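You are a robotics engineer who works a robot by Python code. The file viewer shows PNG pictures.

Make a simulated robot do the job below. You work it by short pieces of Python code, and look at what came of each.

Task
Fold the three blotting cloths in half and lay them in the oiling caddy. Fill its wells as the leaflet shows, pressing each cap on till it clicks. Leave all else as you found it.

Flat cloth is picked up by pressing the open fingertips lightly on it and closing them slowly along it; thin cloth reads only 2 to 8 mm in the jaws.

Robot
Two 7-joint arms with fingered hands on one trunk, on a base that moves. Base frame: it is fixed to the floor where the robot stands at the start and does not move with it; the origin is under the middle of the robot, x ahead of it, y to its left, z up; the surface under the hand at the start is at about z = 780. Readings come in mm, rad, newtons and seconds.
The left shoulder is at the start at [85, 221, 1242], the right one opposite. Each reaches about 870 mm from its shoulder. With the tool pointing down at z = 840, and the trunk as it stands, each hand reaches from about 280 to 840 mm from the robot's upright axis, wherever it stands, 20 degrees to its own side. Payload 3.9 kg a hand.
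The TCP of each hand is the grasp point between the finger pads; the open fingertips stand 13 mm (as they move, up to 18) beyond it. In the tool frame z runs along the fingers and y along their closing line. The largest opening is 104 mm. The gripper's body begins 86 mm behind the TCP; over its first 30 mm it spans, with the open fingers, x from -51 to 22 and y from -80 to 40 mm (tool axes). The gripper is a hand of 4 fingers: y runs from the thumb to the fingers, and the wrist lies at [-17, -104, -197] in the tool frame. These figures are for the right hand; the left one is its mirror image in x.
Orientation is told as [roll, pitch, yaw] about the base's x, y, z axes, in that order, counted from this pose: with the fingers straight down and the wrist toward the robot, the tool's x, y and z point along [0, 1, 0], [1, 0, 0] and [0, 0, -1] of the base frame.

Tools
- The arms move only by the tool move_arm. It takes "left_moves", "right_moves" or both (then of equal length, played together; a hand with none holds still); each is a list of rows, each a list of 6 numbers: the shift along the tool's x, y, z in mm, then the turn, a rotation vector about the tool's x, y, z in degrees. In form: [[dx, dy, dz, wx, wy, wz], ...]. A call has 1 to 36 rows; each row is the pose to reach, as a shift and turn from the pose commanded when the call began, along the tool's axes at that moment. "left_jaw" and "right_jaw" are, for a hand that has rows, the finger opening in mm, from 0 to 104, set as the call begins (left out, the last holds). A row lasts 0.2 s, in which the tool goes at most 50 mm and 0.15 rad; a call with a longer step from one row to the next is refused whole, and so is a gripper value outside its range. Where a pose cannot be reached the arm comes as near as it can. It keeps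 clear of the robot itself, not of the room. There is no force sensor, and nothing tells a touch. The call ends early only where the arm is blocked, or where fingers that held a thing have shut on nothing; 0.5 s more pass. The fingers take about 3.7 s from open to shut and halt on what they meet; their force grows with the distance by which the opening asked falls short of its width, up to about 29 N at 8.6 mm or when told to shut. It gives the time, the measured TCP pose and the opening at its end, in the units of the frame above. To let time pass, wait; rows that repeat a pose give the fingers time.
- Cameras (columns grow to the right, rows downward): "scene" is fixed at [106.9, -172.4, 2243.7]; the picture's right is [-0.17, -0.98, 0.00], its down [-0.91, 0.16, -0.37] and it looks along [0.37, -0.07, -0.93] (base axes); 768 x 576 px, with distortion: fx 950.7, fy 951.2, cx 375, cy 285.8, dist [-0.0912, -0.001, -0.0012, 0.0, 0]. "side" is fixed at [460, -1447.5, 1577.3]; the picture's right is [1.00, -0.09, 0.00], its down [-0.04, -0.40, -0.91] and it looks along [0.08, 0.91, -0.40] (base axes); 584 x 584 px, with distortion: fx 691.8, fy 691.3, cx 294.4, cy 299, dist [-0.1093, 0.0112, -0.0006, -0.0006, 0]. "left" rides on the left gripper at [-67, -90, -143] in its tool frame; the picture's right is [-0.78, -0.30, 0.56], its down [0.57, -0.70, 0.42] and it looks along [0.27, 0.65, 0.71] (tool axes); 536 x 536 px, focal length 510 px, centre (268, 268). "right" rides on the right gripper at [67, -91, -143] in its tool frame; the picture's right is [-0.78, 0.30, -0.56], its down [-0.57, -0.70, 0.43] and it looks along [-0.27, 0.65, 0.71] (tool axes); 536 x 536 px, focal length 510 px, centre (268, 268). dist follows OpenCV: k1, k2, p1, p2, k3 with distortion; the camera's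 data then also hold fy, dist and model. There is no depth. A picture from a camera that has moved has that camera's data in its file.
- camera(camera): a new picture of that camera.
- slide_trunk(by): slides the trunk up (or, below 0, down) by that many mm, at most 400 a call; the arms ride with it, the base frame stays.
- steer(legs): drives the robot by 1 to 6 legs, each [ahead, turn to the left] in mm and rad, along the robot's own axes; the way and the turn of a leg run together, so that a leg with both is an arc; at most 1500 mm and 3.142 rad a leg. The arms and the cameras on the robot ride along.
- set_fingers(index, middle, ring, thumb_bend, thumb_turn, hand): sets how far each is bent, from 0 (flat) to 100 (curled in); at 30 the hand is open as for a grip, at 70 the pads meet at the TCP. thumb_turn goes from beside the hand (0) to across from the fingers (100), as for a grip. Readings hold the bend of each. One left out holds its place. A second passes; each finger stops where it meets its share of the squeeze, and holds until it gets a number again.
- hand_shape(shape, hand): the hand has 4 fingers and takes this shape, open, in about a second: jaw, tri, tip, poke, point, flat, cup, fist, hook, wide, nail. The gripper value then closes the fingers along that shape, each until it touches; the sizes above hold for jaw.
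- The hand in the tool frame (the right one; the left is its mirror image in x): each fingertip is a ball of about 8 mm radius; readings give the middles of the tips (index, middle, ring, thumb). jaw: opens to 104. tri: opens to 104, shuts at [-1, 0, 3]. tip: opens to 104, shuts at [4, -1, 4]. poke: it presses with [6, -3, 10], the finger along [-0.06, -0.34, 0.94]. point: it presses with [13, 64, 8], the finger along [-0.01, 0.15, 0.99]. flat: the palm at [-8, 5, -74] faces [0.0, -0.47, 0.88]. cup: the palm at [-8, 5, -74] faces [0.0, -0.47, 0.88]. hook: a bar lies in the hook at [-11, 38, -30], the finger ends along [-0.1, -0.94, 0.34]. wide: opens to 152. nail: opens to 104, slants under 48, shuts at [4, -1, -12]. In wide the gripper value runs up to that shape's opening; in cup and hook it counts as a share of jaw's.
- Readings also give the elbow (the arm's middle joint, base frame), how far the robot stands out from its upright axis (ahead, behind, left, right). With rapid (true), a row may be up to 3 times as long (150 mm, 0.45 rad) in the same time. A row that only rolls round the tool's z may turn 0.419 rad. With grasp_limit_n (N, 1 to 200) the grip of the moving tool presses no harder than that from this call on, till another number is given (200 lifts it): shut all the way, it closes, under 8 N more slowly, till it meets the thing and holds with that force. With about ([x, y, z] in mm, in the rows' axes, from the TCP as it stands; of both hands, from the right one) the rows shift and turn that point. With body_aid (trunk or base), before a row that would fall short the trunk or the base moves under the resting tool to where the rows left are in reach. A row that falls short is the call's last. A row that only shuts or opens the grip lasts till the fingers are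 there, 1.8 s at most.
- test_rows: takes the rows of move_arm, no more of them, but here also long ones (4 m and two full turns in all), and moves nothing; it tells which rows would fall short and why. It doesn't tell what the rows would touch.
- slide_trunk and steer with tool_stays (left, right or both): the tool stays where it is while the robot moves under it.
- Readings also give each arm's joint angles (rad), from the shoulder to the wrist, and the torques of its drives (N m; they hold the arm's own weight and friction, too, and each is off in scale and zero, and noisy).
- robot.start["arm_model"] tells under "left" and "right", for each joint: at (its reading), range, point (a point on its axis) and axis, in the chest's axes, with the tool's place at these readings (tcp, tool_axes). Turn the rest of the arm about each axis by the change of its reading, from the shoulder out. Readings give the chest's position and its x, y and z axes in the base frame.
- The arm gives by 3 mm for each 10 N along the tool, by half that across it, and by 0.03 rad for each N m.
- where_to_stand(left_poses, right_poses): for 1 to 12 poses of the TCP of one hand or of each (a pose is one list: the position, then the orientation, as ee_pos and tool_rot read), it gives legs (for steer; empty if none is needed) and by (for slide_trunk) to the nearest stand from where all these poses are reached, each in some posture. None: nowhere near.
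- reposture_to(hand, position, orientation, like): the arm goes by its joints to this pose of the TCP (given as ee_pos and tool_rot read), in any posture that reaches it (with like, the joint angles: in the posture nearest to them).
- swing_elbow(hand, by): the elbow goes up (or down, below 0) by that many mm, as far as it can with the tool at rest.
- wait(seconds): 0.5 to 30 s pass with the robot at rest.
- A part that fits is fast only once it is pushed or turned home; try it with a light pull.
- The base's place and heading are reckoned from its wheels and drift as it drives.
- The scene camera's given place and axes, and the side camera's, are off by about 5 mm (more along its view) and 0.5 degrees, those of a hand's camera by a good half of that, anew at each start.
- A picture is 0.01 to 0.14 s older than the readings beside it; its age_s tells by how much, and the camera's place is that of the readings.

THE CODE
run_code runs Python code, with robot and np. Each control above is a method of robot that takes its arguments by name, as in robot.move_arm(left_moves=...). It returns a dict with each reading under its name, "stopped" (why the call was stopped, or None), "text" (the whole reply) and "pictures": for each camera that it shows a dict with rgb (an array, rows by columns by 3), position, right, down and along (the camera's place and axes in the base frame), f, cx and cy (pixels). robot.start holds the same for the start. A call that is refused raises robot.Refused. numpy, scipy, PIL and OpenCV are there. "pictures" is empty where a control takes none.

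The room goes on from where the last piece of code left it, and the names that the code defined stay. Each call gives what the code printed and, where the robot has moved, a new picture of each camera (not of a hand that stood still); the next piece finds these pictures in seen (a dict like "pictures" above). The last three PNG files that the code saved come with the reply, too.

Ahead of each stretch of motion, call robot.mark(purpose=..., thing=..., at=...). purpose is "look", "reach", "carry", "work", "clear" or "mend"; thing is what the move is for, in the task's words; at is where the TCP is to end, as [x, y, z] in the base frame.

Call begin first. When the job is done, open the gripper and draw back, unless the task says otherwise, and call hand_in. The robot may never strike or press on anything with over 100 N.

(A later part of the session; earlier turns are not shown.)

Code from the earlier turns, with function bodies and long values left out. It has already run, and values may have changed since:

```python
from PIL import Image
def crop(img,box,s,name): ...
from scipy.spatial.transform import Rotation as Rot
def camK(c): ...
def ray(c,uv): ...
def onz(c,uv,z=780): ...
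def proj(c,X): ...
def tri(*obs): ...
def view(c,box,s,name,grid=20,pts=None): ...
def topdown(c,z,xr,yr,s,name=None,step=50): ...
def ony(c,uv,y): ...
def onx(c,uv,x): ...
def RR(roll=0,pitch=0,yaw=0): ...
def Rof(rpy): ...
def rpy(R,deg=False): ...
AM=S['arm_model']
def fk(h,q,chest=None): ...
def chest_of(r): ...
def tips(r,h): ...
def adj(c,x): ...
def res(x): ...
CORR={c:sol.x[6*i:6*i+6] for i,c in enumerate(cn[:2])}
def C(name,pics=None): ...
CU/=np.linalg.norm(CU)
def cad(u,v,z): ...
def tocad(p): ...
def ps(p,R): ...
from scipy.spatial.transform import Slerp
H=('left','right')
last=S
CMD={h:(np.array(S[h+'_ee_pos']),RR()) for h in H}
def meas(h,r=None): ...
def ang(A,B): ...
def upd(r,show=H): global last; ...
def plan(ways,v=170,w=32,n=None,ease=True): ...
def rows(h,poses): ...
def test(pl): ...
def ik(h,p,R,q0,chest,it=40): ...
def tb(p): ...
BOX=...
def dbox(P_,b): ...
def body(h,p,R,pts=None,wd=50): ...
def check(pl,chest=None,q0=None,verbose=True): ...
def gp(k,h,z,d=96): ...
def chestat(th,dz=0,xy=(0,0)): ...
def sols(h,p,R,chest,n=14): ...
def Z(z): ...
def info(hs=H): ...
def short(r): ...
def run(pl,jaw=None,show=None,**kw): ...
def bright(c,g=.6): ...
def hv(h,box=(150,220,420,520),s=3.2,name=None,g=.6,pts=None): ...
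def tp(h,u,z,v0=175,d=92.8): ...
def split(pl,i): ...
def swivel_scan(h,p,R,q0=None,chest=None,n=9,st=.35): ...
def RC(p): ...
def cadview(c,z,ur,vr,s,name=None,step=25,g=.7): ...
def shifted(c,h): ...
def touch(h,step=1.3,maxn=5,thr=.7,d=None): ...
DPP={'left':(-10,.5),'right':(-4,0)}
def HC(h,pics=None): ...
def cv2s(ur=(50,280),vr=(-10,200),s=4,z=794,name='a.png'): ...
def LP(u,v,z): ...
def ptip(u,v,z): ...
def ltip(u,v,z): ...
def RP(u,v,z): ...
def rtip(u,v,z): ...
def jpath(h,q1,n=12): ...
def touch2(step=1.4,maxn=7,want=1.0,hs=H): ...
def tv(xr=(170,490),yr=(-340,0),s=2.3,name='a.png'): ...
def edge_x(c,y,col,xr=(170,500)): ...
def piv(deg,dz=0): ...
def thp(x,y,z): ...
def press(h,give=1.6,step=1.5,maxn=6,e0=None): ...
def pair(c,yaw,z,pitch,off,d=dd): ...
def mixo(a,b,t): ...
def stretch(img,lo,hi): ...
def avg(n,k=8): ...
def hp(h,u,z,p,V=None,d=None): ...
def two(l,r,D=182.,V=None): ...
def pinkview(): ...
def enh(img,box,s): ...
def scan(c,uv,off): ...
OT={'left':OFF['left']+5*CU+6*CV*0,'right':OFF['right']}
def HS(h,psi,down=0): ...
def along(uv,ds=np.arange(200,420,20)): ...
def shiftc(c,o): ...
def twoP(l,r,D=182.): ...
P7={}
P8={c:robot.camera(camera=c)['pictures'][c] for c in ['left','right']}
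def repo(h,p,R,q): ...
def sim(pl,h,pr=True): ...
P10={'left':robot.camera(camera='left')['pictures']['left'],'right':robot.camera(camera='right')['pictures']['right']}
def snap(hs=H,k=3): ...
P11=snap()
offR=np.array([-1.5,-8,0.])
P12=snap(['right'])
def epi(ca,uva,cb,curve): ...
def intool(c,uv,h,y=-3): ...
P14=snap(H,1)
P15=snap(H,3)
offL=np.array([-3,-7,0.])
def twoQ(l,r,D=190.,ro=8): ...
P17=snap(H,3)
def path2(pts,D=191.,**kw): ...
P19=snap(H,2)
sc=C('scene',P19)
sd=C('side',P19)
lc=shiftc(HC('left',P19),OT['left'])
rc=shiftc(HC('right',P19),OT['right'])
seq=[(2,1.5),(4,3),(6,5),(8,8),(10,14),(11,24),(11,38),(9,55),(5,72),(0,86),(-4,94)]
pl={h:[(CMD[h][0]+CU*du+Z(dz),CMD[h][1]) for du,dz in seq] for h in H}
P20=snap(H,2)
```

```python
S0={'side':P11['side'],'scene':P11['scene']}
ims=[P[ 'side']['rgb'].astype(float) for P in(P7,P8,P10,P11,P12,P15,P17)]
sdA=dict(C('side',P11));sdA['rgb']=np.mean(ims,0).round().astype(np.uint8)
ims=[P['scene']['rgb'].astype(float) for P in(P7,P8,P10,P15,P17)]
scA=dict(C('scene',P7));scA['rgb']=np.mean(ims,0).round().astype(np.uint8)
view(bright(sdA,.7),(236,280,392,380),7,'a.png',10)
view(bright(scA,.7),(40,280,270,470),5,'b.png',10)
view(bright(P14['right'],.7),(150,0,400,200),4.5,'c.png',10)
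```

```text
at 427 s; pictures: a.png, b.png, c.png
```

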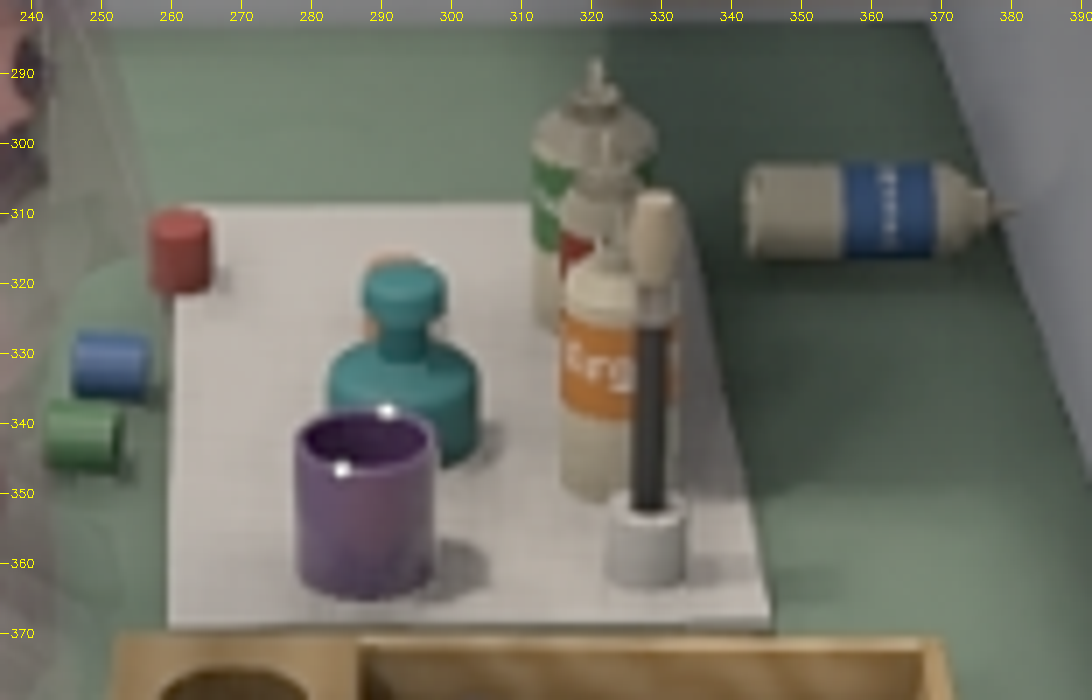

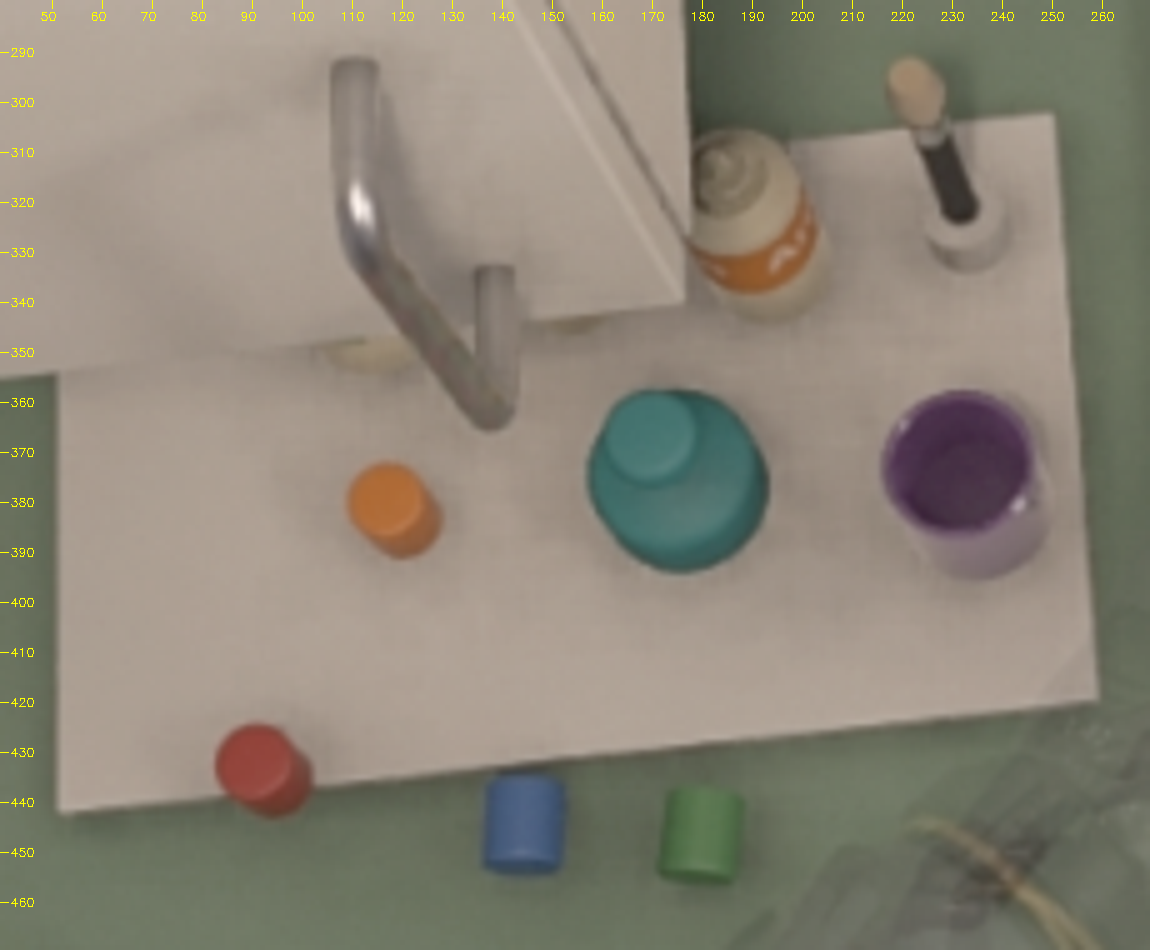

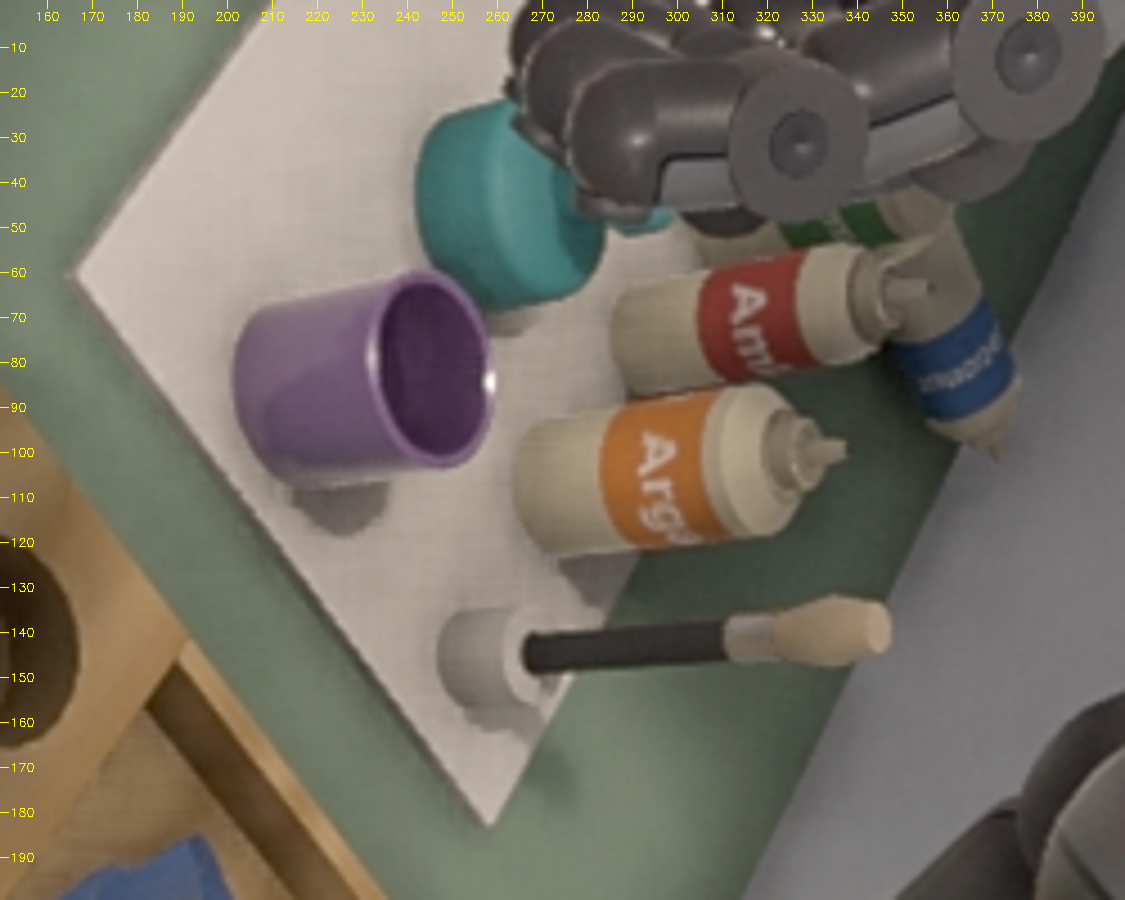

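```python
view(bright(P7['left'],.7),(0,30,290,230),3.8,'a.png',10)
view(bright(P12['right'],.7),(300,30,480,190),6,'b.png',10)
view(bright(P15['right'],.7),(190,0,400,190),5,'c.png',10)
print(DPP,CORR)
```

```text
{'left': (-10, 0.5), 'right': (-4, 0)} {'scene': array([ 4.4, -0.7, -1.2, -0.1, -0.4,  0.3]), 'side': array([ 0.6, -0. , -2.5,  0. , -0.3, -0.2])}
at 427 s; pictures: a.png, b.png, c.png
```

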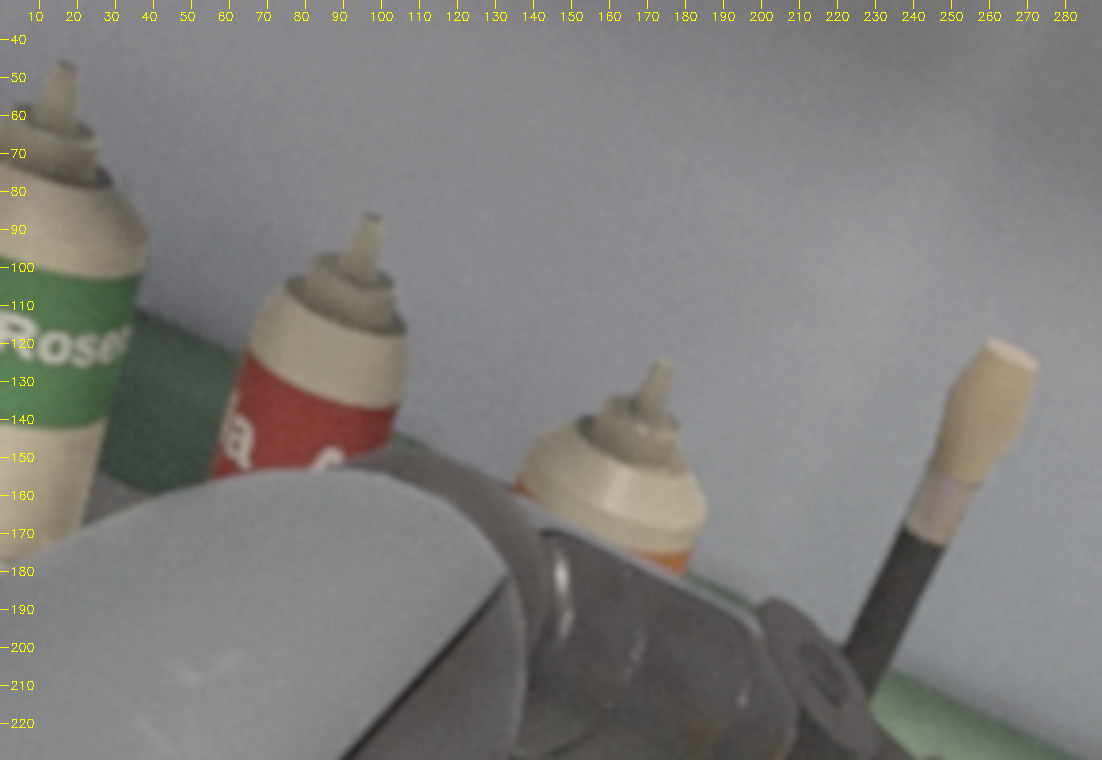

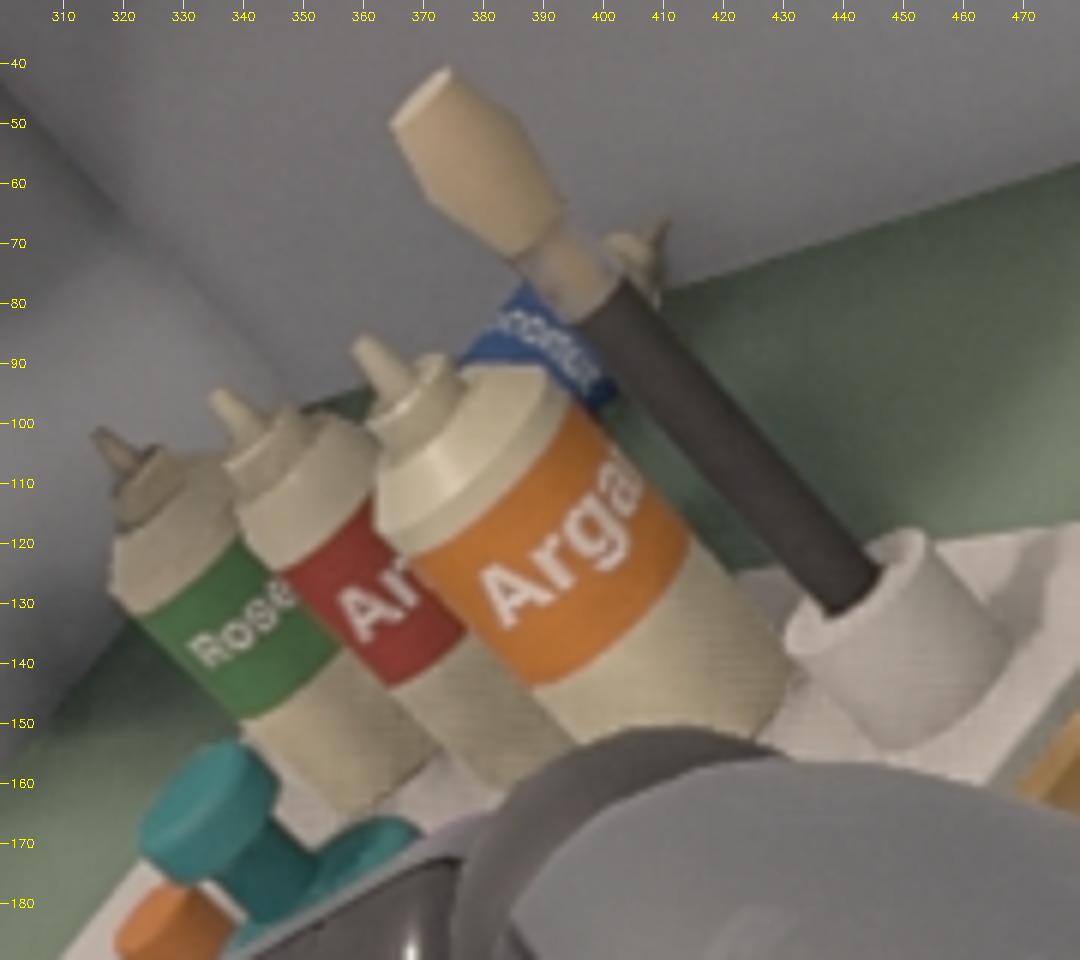

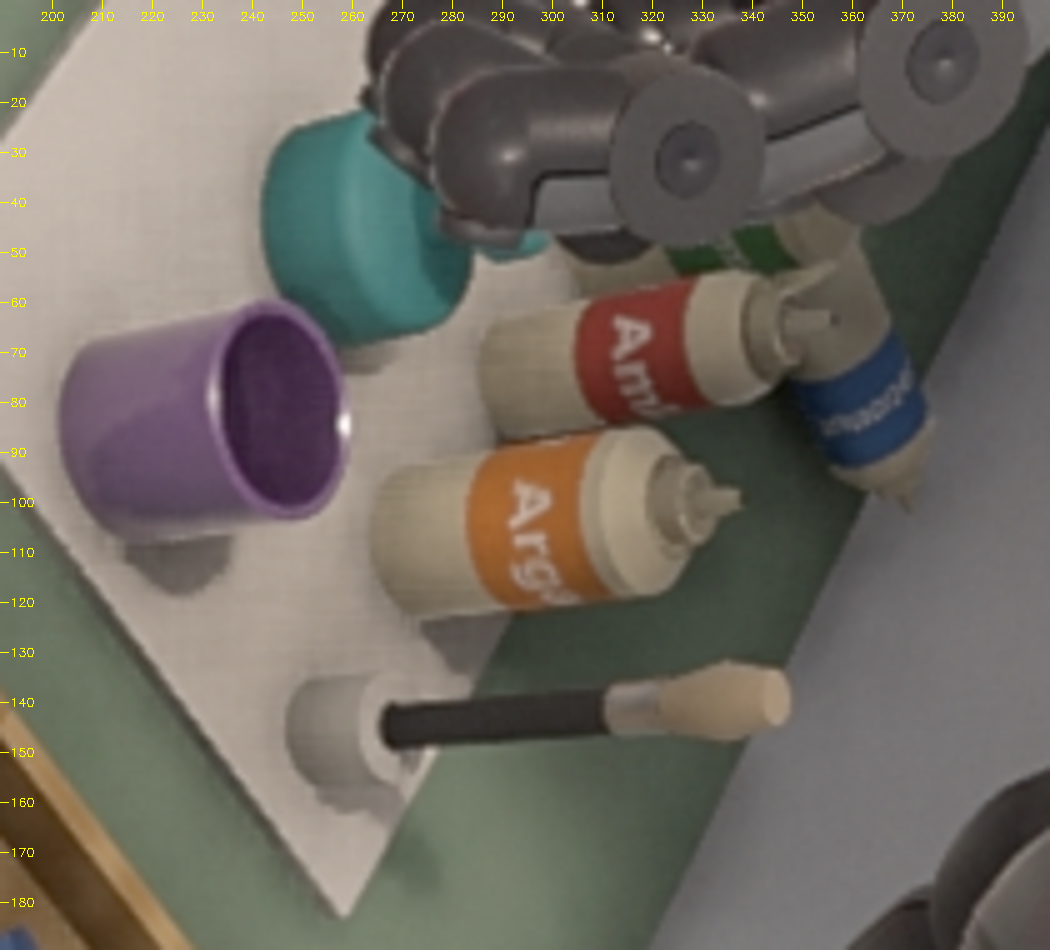

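```python
cL7=shiftc(HC('left',P7),offL);cR12=shiftc(HC('right',P12),offR);cR15=shiftc(HC('right',P15),offR)
TIP={}
TIP['green']=tri((cL7,(17.3,46)),(cR12,(316,101.5)),(sdA,(320.8,288)))
TIP['red']=tri((cL7,(98.2,86.2)),(cR12,(335.5,95.2)),(cR15,(355.8,63)),(sdA,(322.3,299)))
TIP['orange']=tri((cL7,(174,125)),(cR12,(359.5,86.3)),(cR15,(337,99)),(sdA,(322.3,313.5)),(scA,(182.5,311.5)))
TIP['blue']=tri((cR12,(410.3,66.2)),(cR15,(371.5,101.3)),(sdA,(380.7,309.6)))
TIP['brush']=tri((cL7,(266,122.8)),(cR12,(369.5,45.8)),(cR15,(344,139)),(sdA,(329.5,308)),(scA,(221,295)))
for k,v in TIP.items(): print(k,v)
def circ(c,r,ax=(0,0,1),n=48):
    ax=np.array(ax,float);ax/=np.linalg.norm(ax);e1=np.cross(ax,[0.3,0.5,0.81]);e1/=np.linalg.norm(e1);e2=np.cross(ax,e1)
    t=np.linspace(0,2*np.pi,n,endpoint=False);return np.array(c,float)+r*(np.outer(np.cos(t),e1)+np.outer(np.sin(t),e2))
def onaxis(c,uv,P,ax=(0,0,1)):
    # closest approach of pixel ray to an axis: returns (height along axis, distance)
    o,v=ray(c,uv);ax=np.array(ax,float);n=np.cross(v,ax);n/=np.linalg.norm(n)
    A=np.column_stack([v,-ax,n]);t=np.linalg.solve(A,np.array(P)-o);return round(t[1],1),round(abs(t[2]),1)
for nm,c,uvs in[('orange',cR12,[(370,103),(375,91.5),(361,101),(377,94),(364,107),(362,117),(391,91),(368,124),(395,97),(388,144),(414,120),(432,142)]),
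                ('red',cL7,[(83,97),(103.5,103),(79,103),(106.5,113),(75,104),(68,117),(107,125),(65,122),(105,136)]),
                ('green',cL7,[(25,65),(26,73),(29,77),(38.5,92),(37,102),(28,141),(21,170)]),
                ('orange',cL7,[(160,135),(178,141),(157,140),(179,149),(152,141),(182,155),(139,147),(185.5,163)])]:
    P=TIP[nm][0].copy();P[2]=0;print(nm,[onaxis(c,uv,P) for uv in uvs])
```

```text
green (array([675.9, 155.2, 894.3]), [0.6, 1.1, 1.5])
red (array([671.9,  88.5, 893.9]), [2.9, 2.1, 3.4, 2.2])
orange (array([667.4,  25. , 891.8]), [4.1, 4.3, 4.3, 9.7, 3.5])
blue (array([843.3, 201.3, 805.8]), [2.5, 1.4, 1.4])
brush (array([670.5, -38.7, 927.7]), [1.9, 2.5, 4.2, 2.0, 2.8])
orange [(np.float64(874.6), np.float64(3.3)), (np.float64(879.9), np.float64(8.4)), (np.float64(883.4), np.float64(8.8)), (np.float64(876.3), np.float64(8.2)), (np.float64(876.1), np.float64(10.7)), (np.float64(869.6), np.float64(19.4)), (np.float64(867.9), np.float64(20.8)), (np.float64(858.9), np.float64(19.8)), (np.float64(859.9), np.float64(19.8)), (np.float64(825.2), np.float64(18.8)), (np.float64(825.2), np.float64(18.7)), (np.float64(790.7), np.float64(17.4))]
red [(np.float64(883.1), np.float64(10.4)), (np.float64(884.8), np.float64(5.1)), (np.float64(877.3), np.float64(11.9)), (np.float64(878.1), np.float64(9.6)), (np.float64(875.4), np.float64(14.4)), (np.float64(863.3), np.float64(16.5)), (np.float64(868.9), np.float64(12.9)), (np.float64(858.5), np.float64(17.6)), (np.float64(859.5), np.float64(14.2))]
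green [(np.float64(882.9), np.float64(7.5)), (np.float64(877.2), np.float64(9.5)), (np.float64(875.0), np.float64(12.2)), (np.float64(866.2), np.float64(21.3)), (np.float64(857.8), np.float64(22.1)), (np.float64(822.4), np.float64(23.1)), (np.float64(794.1), np.float64(23.7))]
orange [(np.float64(883.4), np.float64(8.9)), (np.float64(885.1), np.float64(5.8)), (np.float64(878.6), np.float64(9.6)), (np.float64(879.4), np.float64(9.0)), (np.float64(876.1), np.float64(12.9)), (np.float64(875.8), np.float64(13.1)), (np.float64(867.1), np.float64(20.6)), (np.float64(870.9), np.float64(18.2))]
at 427 s; pictures: none, as the robot has not moved
```

```python
print('orange',tri((cL7,(174,125)),(cR12,(359.5,86.3)),(cR15,(337,99)),(scA,(182.5,311.5))), onz(scA,(182.5,311.5),893))
print('bases',onz(scA,(194,344),786),onz(scA,(155,346),786),onz(scA,(115,354),786))
B={'green':(676,155,22),'red':(672,89,16),'orange':(667,27,20)}
pts=np.vstack([circ((x,y,z),r) for x,y,r in B.values() for z in(786,868)])
view(bright(scA,.7),(90,290,220,370),8,'a.png',10,proj(scA,pts))
view(bright(cR15,.7),(250,30,380,130),8,'b.png',10,proj(cR15,pts))
WELL={'green':(43,23),'orange':(103.6,21),'blue':(160.9,19),'red':(214.2,17),'purple':(273,25),'teal':(342.9,28),'brush':(394.8,7)}
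c=dict(C('scene',P11));c['rgb']=np.mean([P['scene']['rgb'].astype(float) for P in(P11,)],0).astype(np.uint8)
pts=np.vstack([circ(cad(38,v,816.5),r,n=24) for v,r in WELL.values()])
view(bright(c,.7),(285,350,585,430),3.8,'c.png',10,proj(c,pts))
```

```text
orange (array([668.6,  26. , 894. ]), [1.5, 1.8, 4.9, 3.2]) [666.6  28.3 893. ]
bases [651.3  31.2 786. ] [658.4  94.4 786. ] [655.6 160.2 786. ]
at 427 s; pictures: a.png, b.png, c.png
```

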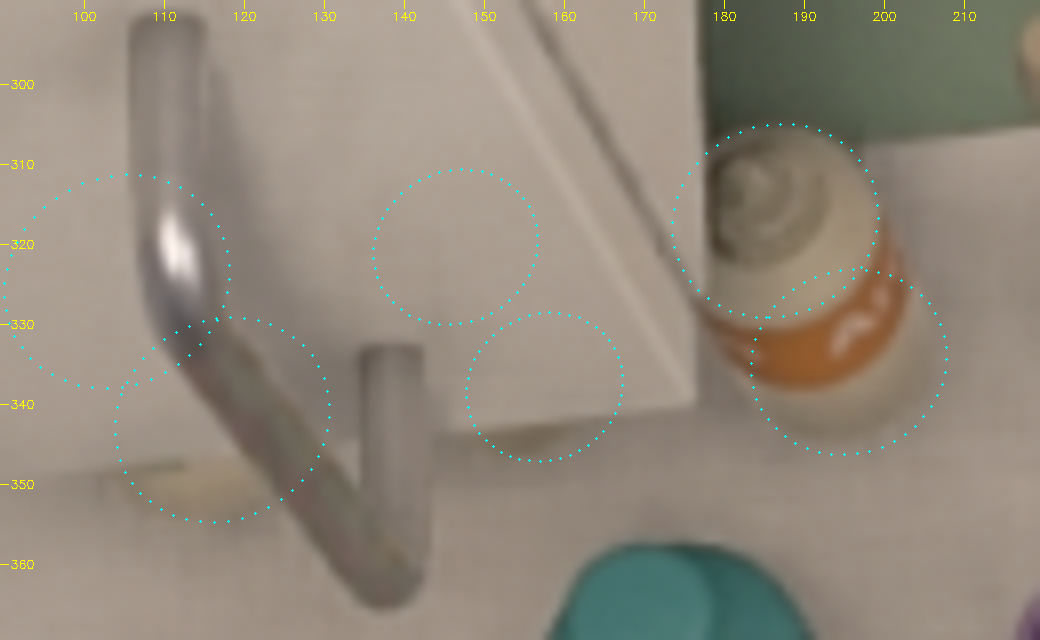

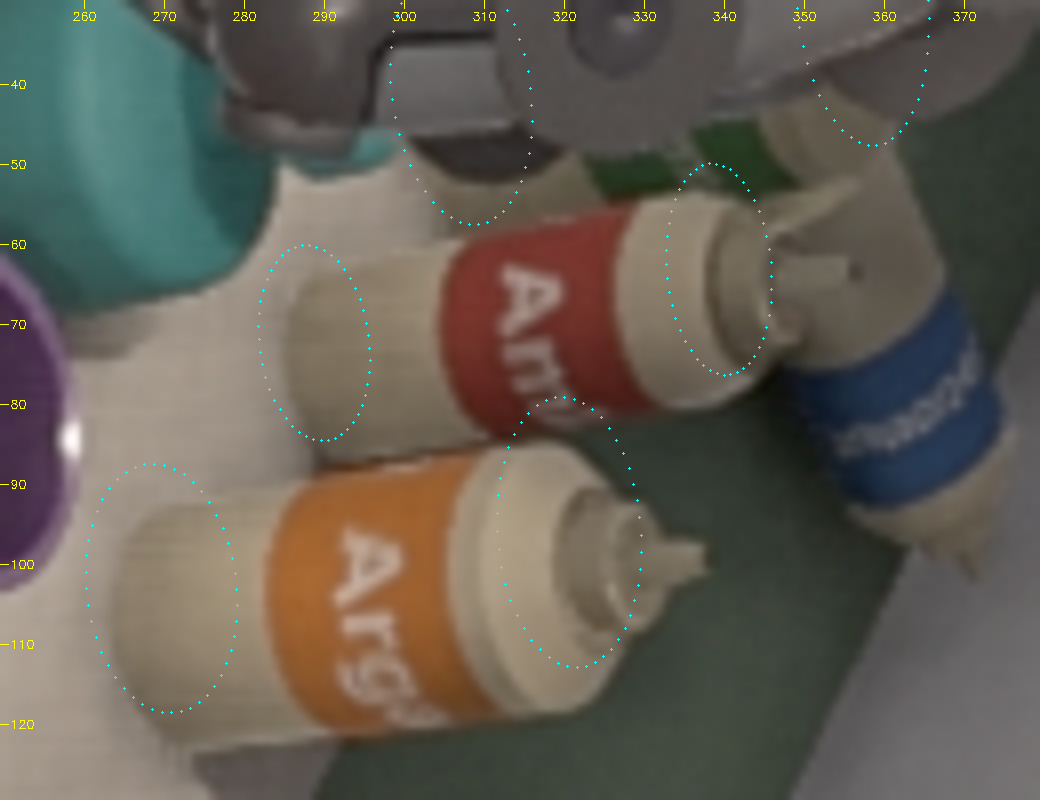

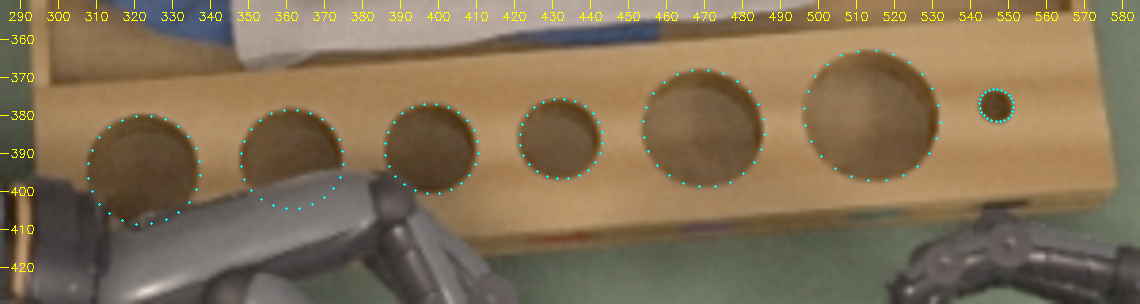

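```python
BOT={'green':(676,158,21),'red':(673,93,15),'orange':(669,30,19)}
def camat(h,p,R,ref=None):
    m=1 if h=='right' else -1;c=dict(ref or HC(h,P20))
    p0,R0_=meas(h)
    T=R@R0_.T
    c['position']=p+T@(np.array(c['position'])-p0)
    for k in('right','down','along'): c[k]=T@np.array(c[k])
    return c
pR=np.array([400,-500,960.]);RRs=RR(50,-5,12)
c=camat('right',pR,RRs)
print('cam',c['position'].round(),[(k,proj(c,cad(38,v,817)+offR).round().tolist(),proj(c,cad(38,v,905)+offR).round().tolist()) for k,(v,r) in list(WELL.items())[:4]])
for yw in(0,-15,-30):
    print(yw);swivel_scan('left',np.array([673,93,850.])+offL,RR(0,0,yw),q0=[0.6,0.6,-0.8,1.6,0.3,-1.0,0.6],n=3)
print('well');swivel_scan('left',cad(38,214,870)+offL,RR(0,0,-30),q0=[0.6,0.2,-0.9,1.4,0,-1.0,1.0],n=3)
```

```text
cam [ 313. -586. 1095.] [('green', [[78.0, 279.0]], [[36.0, 205.0]]), ('orange', [[116.0, 295.0]], [[75.0, 217.0]]), ('blue', [[157.0, 313.0]], [[118.0, 230.0]]), ('red', [[201.0, 331.0]], [[166.0, 244.0]])]
0
-2 [ 335.  348. 1141.] [0.5, 1.0, -1.0, 1.6, 0.3, -1.0, 1.4] 0.2 {}
-1 [ 311.  336. 1103.] [0.4, 0.8, -0.8, 1.6, 0.3, -1.0, 1.2] 0.2 {}
0 [ 287.  311. 1067.] [0.3, 0.7, -0.6, 1.6, 0.2, -1.1, 1.0] 0.1 {}
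1 [ 263.  275. 1038.] [0.2, 0.5, -0.4, 1.6, 0.1, -1.1, 0.8] 0.2 {}
2 [ 244.  231. 1018.] [0.2, 0.3, -0.2, 1.5, -0.0, -1.1, 0.6] 0.2 {}
-15
-2 [ 337.  362. 1159.] [0.6, 1.0, -1.1, 1.6, 0.5, -0.8, 1.1] 0.2 {'cabinet': 53}
-1 [ 315.  353. 1122.] [0.4, 0.9, -0.8, 1.6, 0.4, -0.9, 0.9] 0.2 {}
0 [ 292.  333. 1085.] [0.3, 0.8, -0.6, 1.6, 0.4, -0.9, 0.8] 0.0 {}
1 [ 270.  302. 1052.] [0.2, 0.6, -0.4, 1.6, 0.3, -1.0, 0.6] 0.2 {}
2 [ 251.  260. 1027.] [0.2, 0.4, -0.3, 1.6, 0.2, -1.1, 0.4] 0.2 {}
-30
-2 [ 343.  368. 1177.] [0.6, 1.1, -1.1, 1.6, 0.7, -0.6, 0.8] 0.1 {'cabinet': 42, 'lwall': 56}
-1 [ 324.  363. 1143.] [0.5, 1.0, -0.9, 1.6, 0.7, -0.7, 0.6] 0.2 {'cabinet': 55}
0 [ 304.  349. 1107.] [0.4, 0.9, -0.7, 1.6, 0.6, -0.8, 0.5] 0.0 {}
1 [ 283.  324. 1072.] [0.3, 0.7, -0.5, 1.6, 0.6, -0.9, 0.3] 0.2 {}
2 [ 264.  286. 1043.] [0.2, 0.5, -0.3, 1.6, 0.5, -1.0, 0.1] 0.2 {}
well
-2 [ 360.   64. 1137.] [1.0, 0.1, -1.4, 1.1, 0.4, -1.1, 1.3] 0.2 {}
-1 [ 332.   62. 1107.] [0.9, -0.0, -1.2, 1.1, 0.2, -1.1, 1.2] 0.1 {}
0 [ 301.   52. 1085.] [0.8, -0.1, -1.0, 1.0, 0.1, -1.1, 1.0] 0.0 {}
1 [ 268.   38. 1074.] [0.7, -0.2, -0.8, 1.0, -0.1, -1.1, 0.9] 0.1 {}
2 [ 238.   19. 1072.] [0.6, -0.4, -0.6, 0.9, -0.3, -1.1, 0.8] 0.1 {}
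at 427 s; pictures: none, as the robot has not moved
```

```python
BOX['brush']=((660,-48,780),(681,-27,930));BOX['teal']=((571,36,780),(625,90,853))
pre=np.array([673,93,903.])+offL
WL=[((575,-95,962),RR(-4,-22,-10)),((628,52,940),RR(0,-15,-13)),(pre,RR(0,0,-15))]
WR=[((520,-440,955),RR(22,-18,0)),((450,-480,962),RR(38,-11,7)),(pR,RRs)]
pl=plan({'left':WL,'right':WR},v=150,w=32)
check(pl)
robot.mark(purpose='reach',thing='red bottle',at=[float(x) for x in pre-Z(53)])
r=robot.hand_shape(shape='tri',hand='left');upd(r,['left']);info(['left'])
```

```text
left N 14 ikerr 0.2 q [0.44, 0.99, -0.77, 1.75, 0.51, -0.96, 0.92] elb [ 318.9  366.4 1140.6] {'cabinet': (4, 11), 'handle': (42, 7), 'lwall': (46, 10)}
right N 14 ikerr 0.0 q [0.33, 0.97, -0.13, 1.18, 2.06, -1.43, -0.48] elb [  40.  -484.9 1140. ] {}
arm-arm (71, 0)
t=428.2 left [ 583.1 -210.1  918.5] [ -7.9 -23.9  -5.3] w 96.7 err [-0.6  0.2 -0.5] 0.18 elb [303.2, 176.1, 1046.9]
left [[-12.3, 57.4, 4.0], [11.2, 58.5, 4.5], [29.6, -5.0, -49.5], [-0.3, -58.2, 2.1]] [32.0, 31.0, 92.0, 35.0, 98.0] tq [12.92, -3.72, 4.58, 7.33, -1.32, 0.22, 0.01]
at 428 s; pictures: scene, left, side
```

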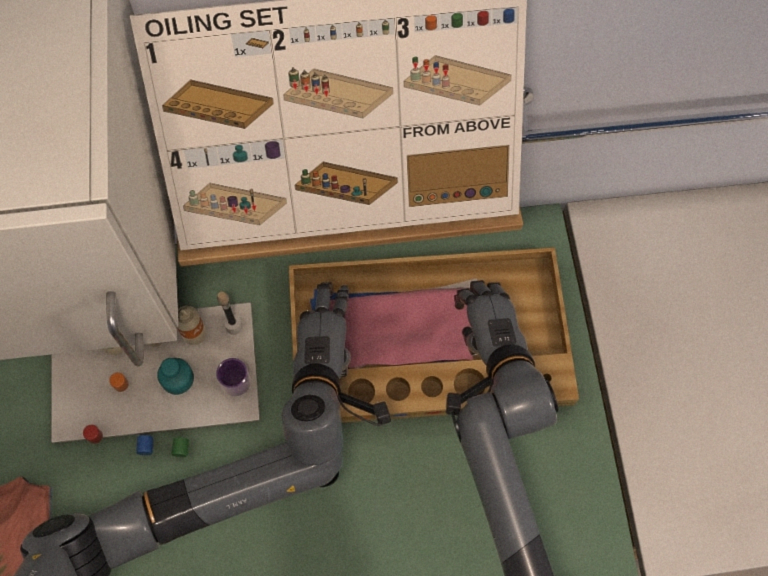

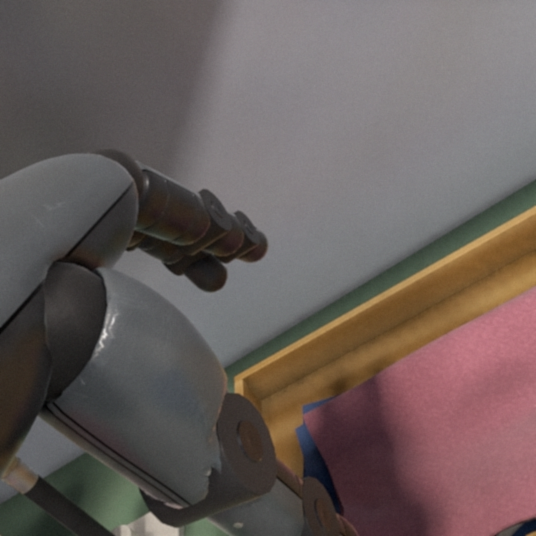

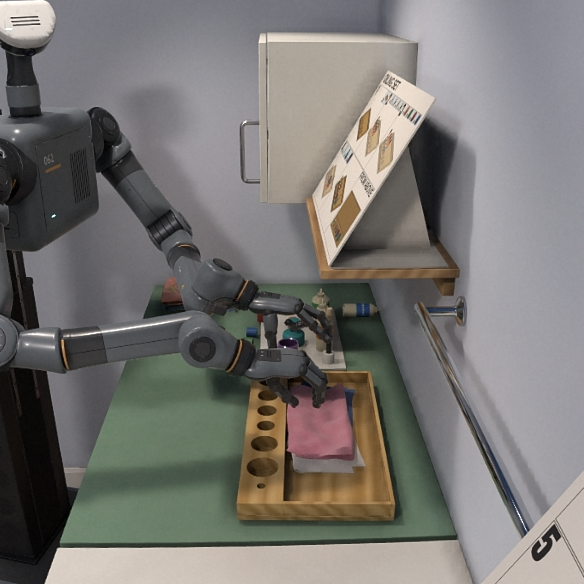

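```python
def wristinfo(h,q,ch):
    p,T,pts,axs=fk(h,q,ch);return pts,axs
sc=C('scene');sd=C('side')
pts,axs=wristinfo('left',last['left_joint angles'],chest_of(last))
print(pts.round(),axs.round(2))
X,e=tri((sd,(223,265)),(sc,(306,408)));print('cap',X,e,(X+offL-pts[5])@axs[5],np.linalg.norm(np.cross(X+offL-pts[5],axs[5])))
W6=pts[5]-offL
P_=np.vstack([circ(W6+axs[5]*s,44,axs[5],24) for s in(-80,-40,0,40,80)])
view(bright(sd,.7),(130,200,330,380),5,'a.png',20,proj(sd,np.vstack([P_,np.linspace(pts[3]-offL,W6,20)])))
view(bright(sc,.7),(140,340,400,540),4,'b.png',20,proj(sc,np.vstack([P_,np.linspace(pts[3]-offL,W6,20)])))
q12=[0.552,0.642,-0.347,0.887,2.21,-1.878,-0.293];pts,axs=wristinfo('right',q12,chest_of(last));W6=pts[5]-offR
print(pts.round(),axs[5].round(2))
sd=C('side',P12);P_=np.vstack([circ(W6+axs[5]*s,44,axs[5],24) for s in(-80,-40,0,40,80)])
view(bright(sd,.7),(0,270,280,490),3.5,'c.png',20,proj(sd,np.vstack([P_,np.linspace(pts[3]-offR,W6,20)])))
```

```text
[[ 112.  126. 1285.]
 [ 141.  189. 1288.]
 [ 189.  194. 1215.]
 [ 303.  177. 1047.]
 [ 340.   75. 1014.]
 [ 415. -150. 1051.]
 [ 462. -160. 1025.]] [[-0.3 -0.9 -0.3]
 [ 0.8 -0.4  0.5]
 [-0.5 -0.1  0.8]
 [-0.8 -0.1 -0.6]
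 [-0.2  1.   0.1]
 [-0.5 -0.  -0.9]
 [-0.9  0.2  0.5]]
cap [ 435.9 -140.8 1075.1] [0.8, 0.8] -29.76506105925101 4.242026552872538
[[  23. -167. 1285.]
 [  13. -236. 1288.]
 [  40. -295. 1230.]
 [ 131. -427. 1104.]
 [ 222. -479. 1061.]
 [ 423. -555.  954.]
 [ 423. -500.  951.]] [-0.2 -0.1 -1. ]
at 428 s; pictures: a.png, b.png, c.png
```

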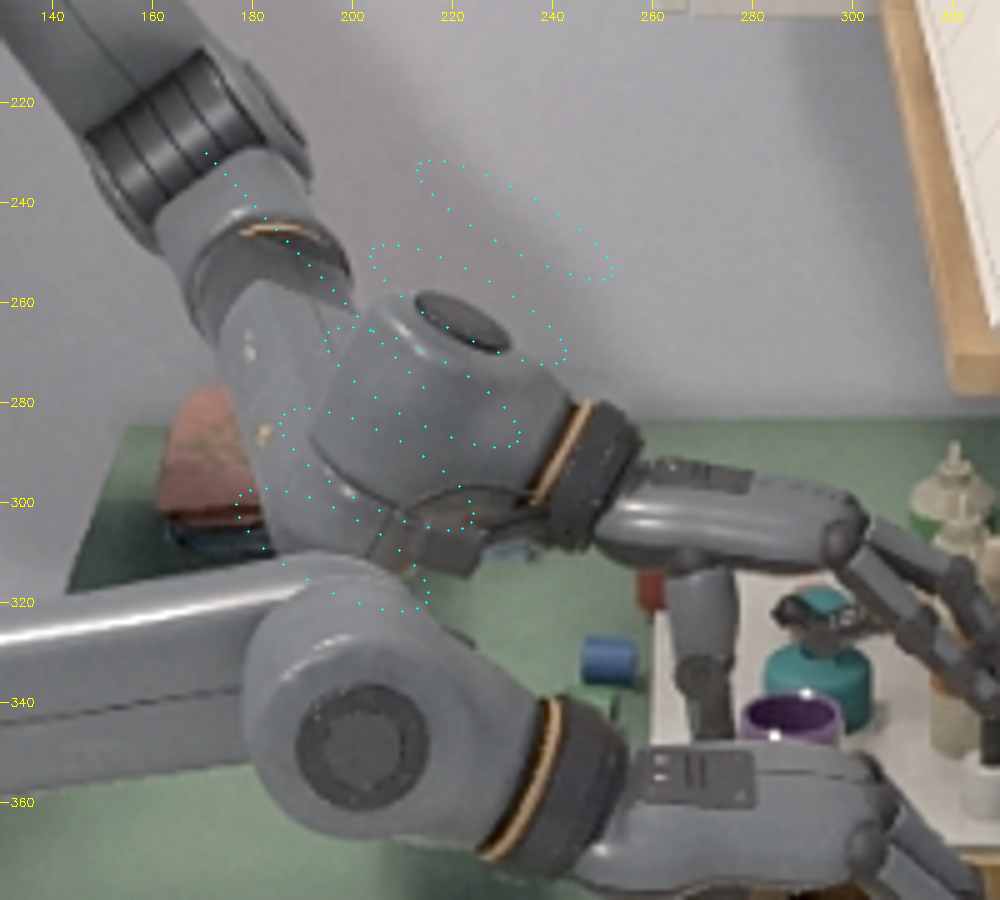

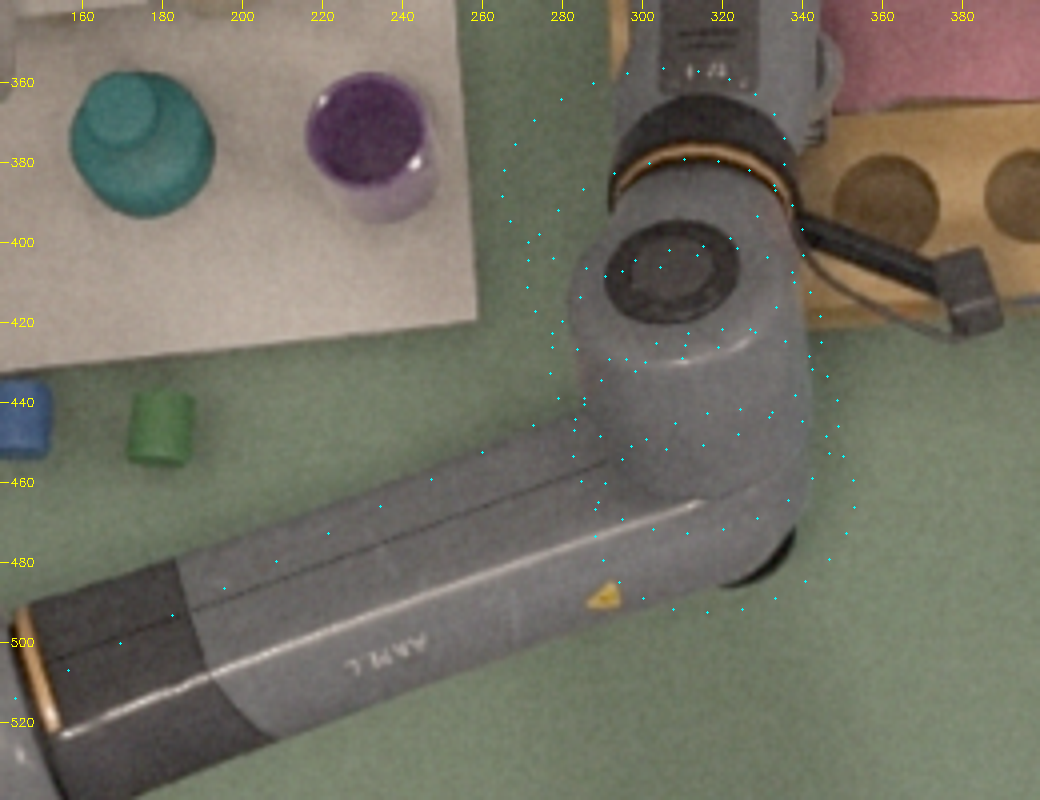

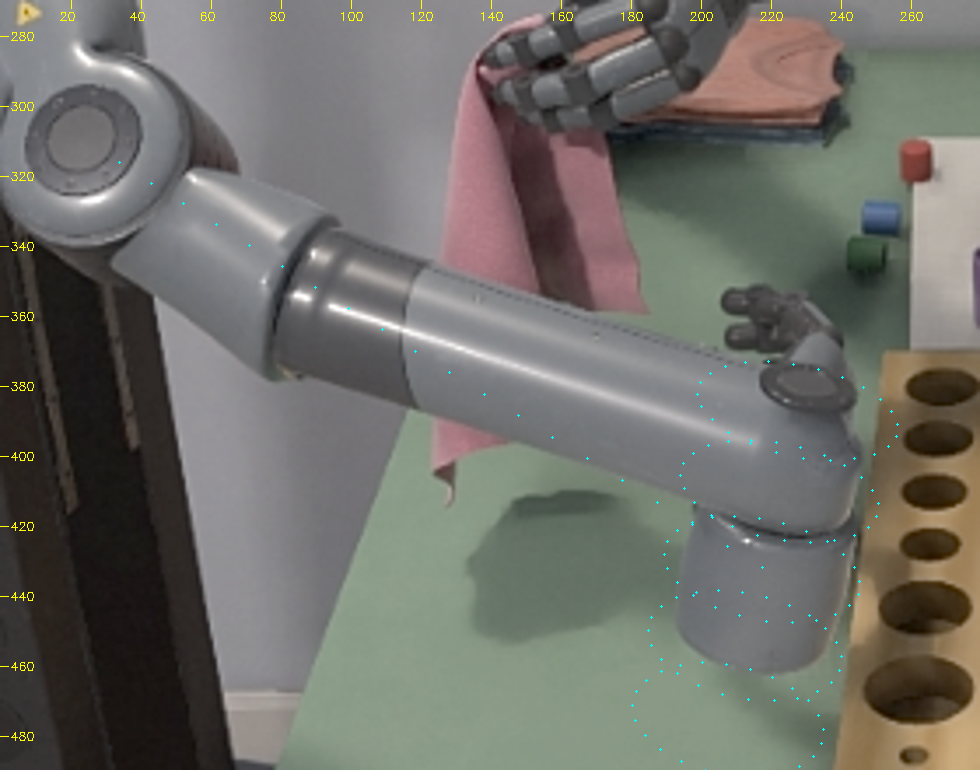

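```python
def body2(h,p,R,q,chest,w=50):
    m=1 if h=='right' else -1;B=[]
    _,_,pts,axs=fk(h,q,chest)
    hw=w/2+8
    for x,y,z,r in[(-17,-75,-158,38),(-17,-62,-140,36),(-15,-40,-115,30),(-30,0,-98,20),(5,0,-98,20),(-30,25,-80,16),(8,25,-80,16),(0,-48,-80,18),(67,-91,-143,20),
                   (10,hw,3,9),(-11,hw,3,9),(0,-hw,2,9),(0,-hw-12,-32,13),(10,hw+14,-35,13),(-11,hw+16,-35,13),(-32,15,-35,14)]:
        B.append((*(p+R@[m*x,y,z]),r))
    a6=axs[5]*(1 if h=='left' else -1)
    for s,r in[(-5,44),(25,42),(55,42)]: B.append((*(pts[5]+a6*s),r))
    for a,b,r in[(pts[1],pts[3],58),(pts[3],pts[4],52),(pts[4],pts[5]+a6*50,40)]:
        for s in np.linspace(0,1,7): B.append((*(a+(b-a)*s),r))
    return np.array(B),pts
def check(pl,chest=None,q0=None,verbose=True,w=50,lim=45):
    chest=chest or chest_of(last);out={};Bs={}
    for h in pl:
        q=np.array(q0[h] if q0 else last[h+'_joint angles']);mn={k:(999,0,0) for k in BOX};emax=0;Bs[h]=[];ez=0;rg=np.array(AM[h]['range']);mj=9
        prev=None
        for i,(p,R) in enumerate(pl[h]):
            if prev is not None:
                q,e,pts=ik(h,(p+prev[0])/2,Slerp([0,1],Rot.from_matrix([prev[1],R]))(.5).as_matrix(),q,chest)
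            prev=(p,R)
            q,e,pts=ik(h,p,R,q,chest);emax=max(emax,e);B,pts=body2(h,p,R,q,chest,w);B[:,:3]-=(offL if h=='left' else offR);Bs[h].append(B);ez=max(ez,pts[3][2]);mj=min(mj,np.minimum(q-rg[:,0],rg[:,1]-q).min())
            for k,b in BOX.items():
                d=dbox(B[:,:3],b)-B[:,3];mn[k]=min(mn[k],(int(d.min()),i,int(d.argmin())))
        out[h]=q
        if verbose: print(h,'N',len(pl[h]),'ikerr',round(emax,1),'jm',round(mj,2),'q',np.round(q,2).tolist(),'elb',pts[3].round(),'ezmax',round(ez),{k:v for k,v in mn.items() if v[0]<lim})
    for h in H:
        if h not in Bs:
            p,R=CMD[h];B=body2(h,p,R,last[h+'_joint angles'],chest,last[h+'_width'])[0];B[:,:3]-=(offL if h=='left' else offR);Bs[h]=[B]*len(list(pl.values())[0])
    if verbose: print('arm-arm',min((int((np.linalg.norm(a[:,None,:3]-b[None,:,:3],axis=2)-a[:,None,3]-b[None,:,3]).min()),i) for i,(a,b) in enumerate(zip(Bs['left'],Bs['right']))))
    return out
for k,(x,y,r) in BOT.items(): BOX['b_'+k]=((x-r*.8,y-r*.8,780),(x+r*.8,y+r*.8,875));BOX['n_'+k]=((x-5,y-5,780),(x+5,y+5,895))
BOX['cup']=((555,-40,780),(600,6,836))
pre=np.array([668,92,893.])+offL
WL=[((570,-95,945),RR(-4,-24,-12)),((622,58,925),RR(0,-19,-15)),((655,88,910),RR(0,-11,-15)),(pre,RR(0,-4,-15))]
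WR=[((520,-440,955),RR(22,-18,0)),((460,-475,962),RR(36,-12,6)),((425,-490,962),RR(44,-8,10)),(pR,RRs)]
pl=plan({'left':WL,'right':WR},v=150,w=32)
check(pl,w=62);
```

```text
left N 15 ikerr 0.2 jm 0.51 q [0.44, 1.05, -0.88, 1.77, 0.39, -0.85, 1.08] elb [ 316.  377. 1152.] ezmax 1152 {'cabinet': (32, 12, 16), 'lwall': (22, 11, 25), 'brush': (42, 5, 10), 'b_green': (14, 14, 10), 'n_green': (19, 14, 15), 'b_red': (13, 14, 9), 'n_red': (13, 13, 9)}
right N 15 ikerr 0.1 jm 0.56 q [0.32, 0.95, -0.1, 1.18, 2.03, -1.45, -0.47] elb [  41. -482. 1136.] ezmax 1136 {}
arm-arm (75, 0)
at 428 s; pictures: none, as the robot has not moved
```

```python
def jcheck(h,q1,q0=None,n=16,w=60,lim=45,pr=False):
    q0=np.array(last[h+'_joint angles'] if q0 is None else q0);ch=chest_of(last);mn={k:(999,0,0) for k in BOX};o='right' if h=='left' else 'left'
    Bo=body2(o,*CMD[o],last[o+'_joint angles'],ch,last[o+'_width'])[0];aa=999;P=[]
    for i,s in enumerate(np.linspace(0,1,n)):
        q=q0+(np.array(q1)-q0)*s;p,T,pts,_=fk(h,q,ch);B,_=body2(h,p,T,q,ch,w);P.append(p.round().tolist())
        aa=min(aa,int((np.linalg.norm(B[:,None,:3]-Bo[None,:,:3],axis=2)-B[:,None,3]-Bo[None,:,3]).min()))
        B[:,:3]-=(offL if h=='left' else offR)
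        for k,b in BOX.items():
            d=dbox(B[:,:3],b)-B[:,3];mn[k]=min(mn[k],(int(d.min()),i,int(d.argmin())))
    print(h,'q1',np.round(q1,2).tolist(),'elb',pts[3].round(),'arm-arm',aa,{k:v for k,v in mn.items() if v[0]<lim});print(P[::3] if not pr else P)
BOX['lwall']=((-1000,486,0),(2000,2000,2500))
ch=chest_of(last)
mid=(np.array([572,-110,950.]),RR(-4,-24,-12))
pl=plan({'left':[mid],'right':[((480,-465,958),RR(32,-13,5)),(pR,RRs)][1:]},v=150,w=32)
qs=check(pl,w=62)
pre2=(np.array([652,90,915.])+offL,RR(0,-13,-12))
q1=ik('left',*pre2,[0.15,0.45,-0.35,1.7,0.1,-1.0,0.6],ch,80)[0]
jcheck('left',q1,qs['left'],w=62)
pl3=plan({'left':[pre2,(np.array([671,93,890.])+offL,RR(0,-2,-12)),(np.array([673,93,850.])+offL,RR(0,0,-12))]})
check({'left':pl3['left'][-5:]},q0={'left':q1},w=56);
```

```text
left N 11 ikerr 0.1 jm 0.64 q [0.37, 0.58, -0.97, 1.88, -0.39, -1.16, 1.4] elb [ 291.  280. 1056.] ezmax 1056 {}
right N 11 ikerr 0.1 jm 0.57 q [0.33, 0.96, -0.11, 1.18, 2.04, -1.44, -0.48] elb [  40. -483. 1138.] ezmax 1138 {}
arm-arm (71, 0)
left q1 [0.06, 0.48, -0.32, 1.86, 0.01, -0.98, 0.62] elb [ 212.  300. 1027.] arm-arm 169 {'cabinet': (28, 11, 16), 'brush': (12, 6, 9), 'b_green': (38, 15, 10), 'n_green': (26, 15, 10), 'b_red': (36, 15, 9), 'n_red': (19, 15, 9), 'n_orange': (31, 11, 9)}
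[[572.0, -110.0, 950.0], [593.0, -81.0, 946.0], [612.0, -48.0, 940.0], [628.0, -9.0, 932.0], [640.0, 35.0, 924.0], [649.0, 83.0, 915.0]]
left N 5 ikerr 0.1 jm 0.67 q [0.23, 0.48, -0.35, 1.57, 0.21, -1.05, 0.54] elb [ 259.  280. 1038.] ezmax 1040 {'cabinet': (29, 1, 16), 'teal': (35, 3, 11), 'b_green': (-4, 4, 15), 'n_green': (-7, 3, 15), 'b_red': (8, 2, 9), 'n_red': (13, 1, 9)}
arm-arm (329, 0)
at 428 s; pictures: none, as the robot has not moved
```

```python
p,R=pl3['left'][-1]; B,_=body2('left',p,R,q1,ch,56); print(p,(B[9:16,:3]-offL).round(),BOX['n_green'],BOX['b_green'],offL)
for p,R in pl3['left'][-5:]: print(p.round(),rpy(R,True).round())
Image.fromarray(bright(seen['side'],.6)).crop((250,280,350,370)).resize((900,810),Image.BICUBIC).save('a.png')
```

```text
[670.  86. 850.] [[706.  76. 847.]
 [711.  96. 847.]
 [638. 100. 848.]
 [626. 103. 882.]
 [720.  73. 885.]
 [726.  93. 885.]
 [694. 121. 885.]] ((671, 153, 780), (681, 163, 895)) ((659.2, 141.2, 780), (692.8, 174.8, 875)) [-3. -7.  0.]
[651.  84. 914.] [  0. -12. -12.]
[663.  86. 903.] [  0.  -6. -12.]
[669.  86. 883.] [  0.  -2. -12.]
[670.  86. 862.] [  0.  -1. -12.]
[670.  86. 850.] [  0.   0. -12.]
at 428 s; pictures: a.png
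```

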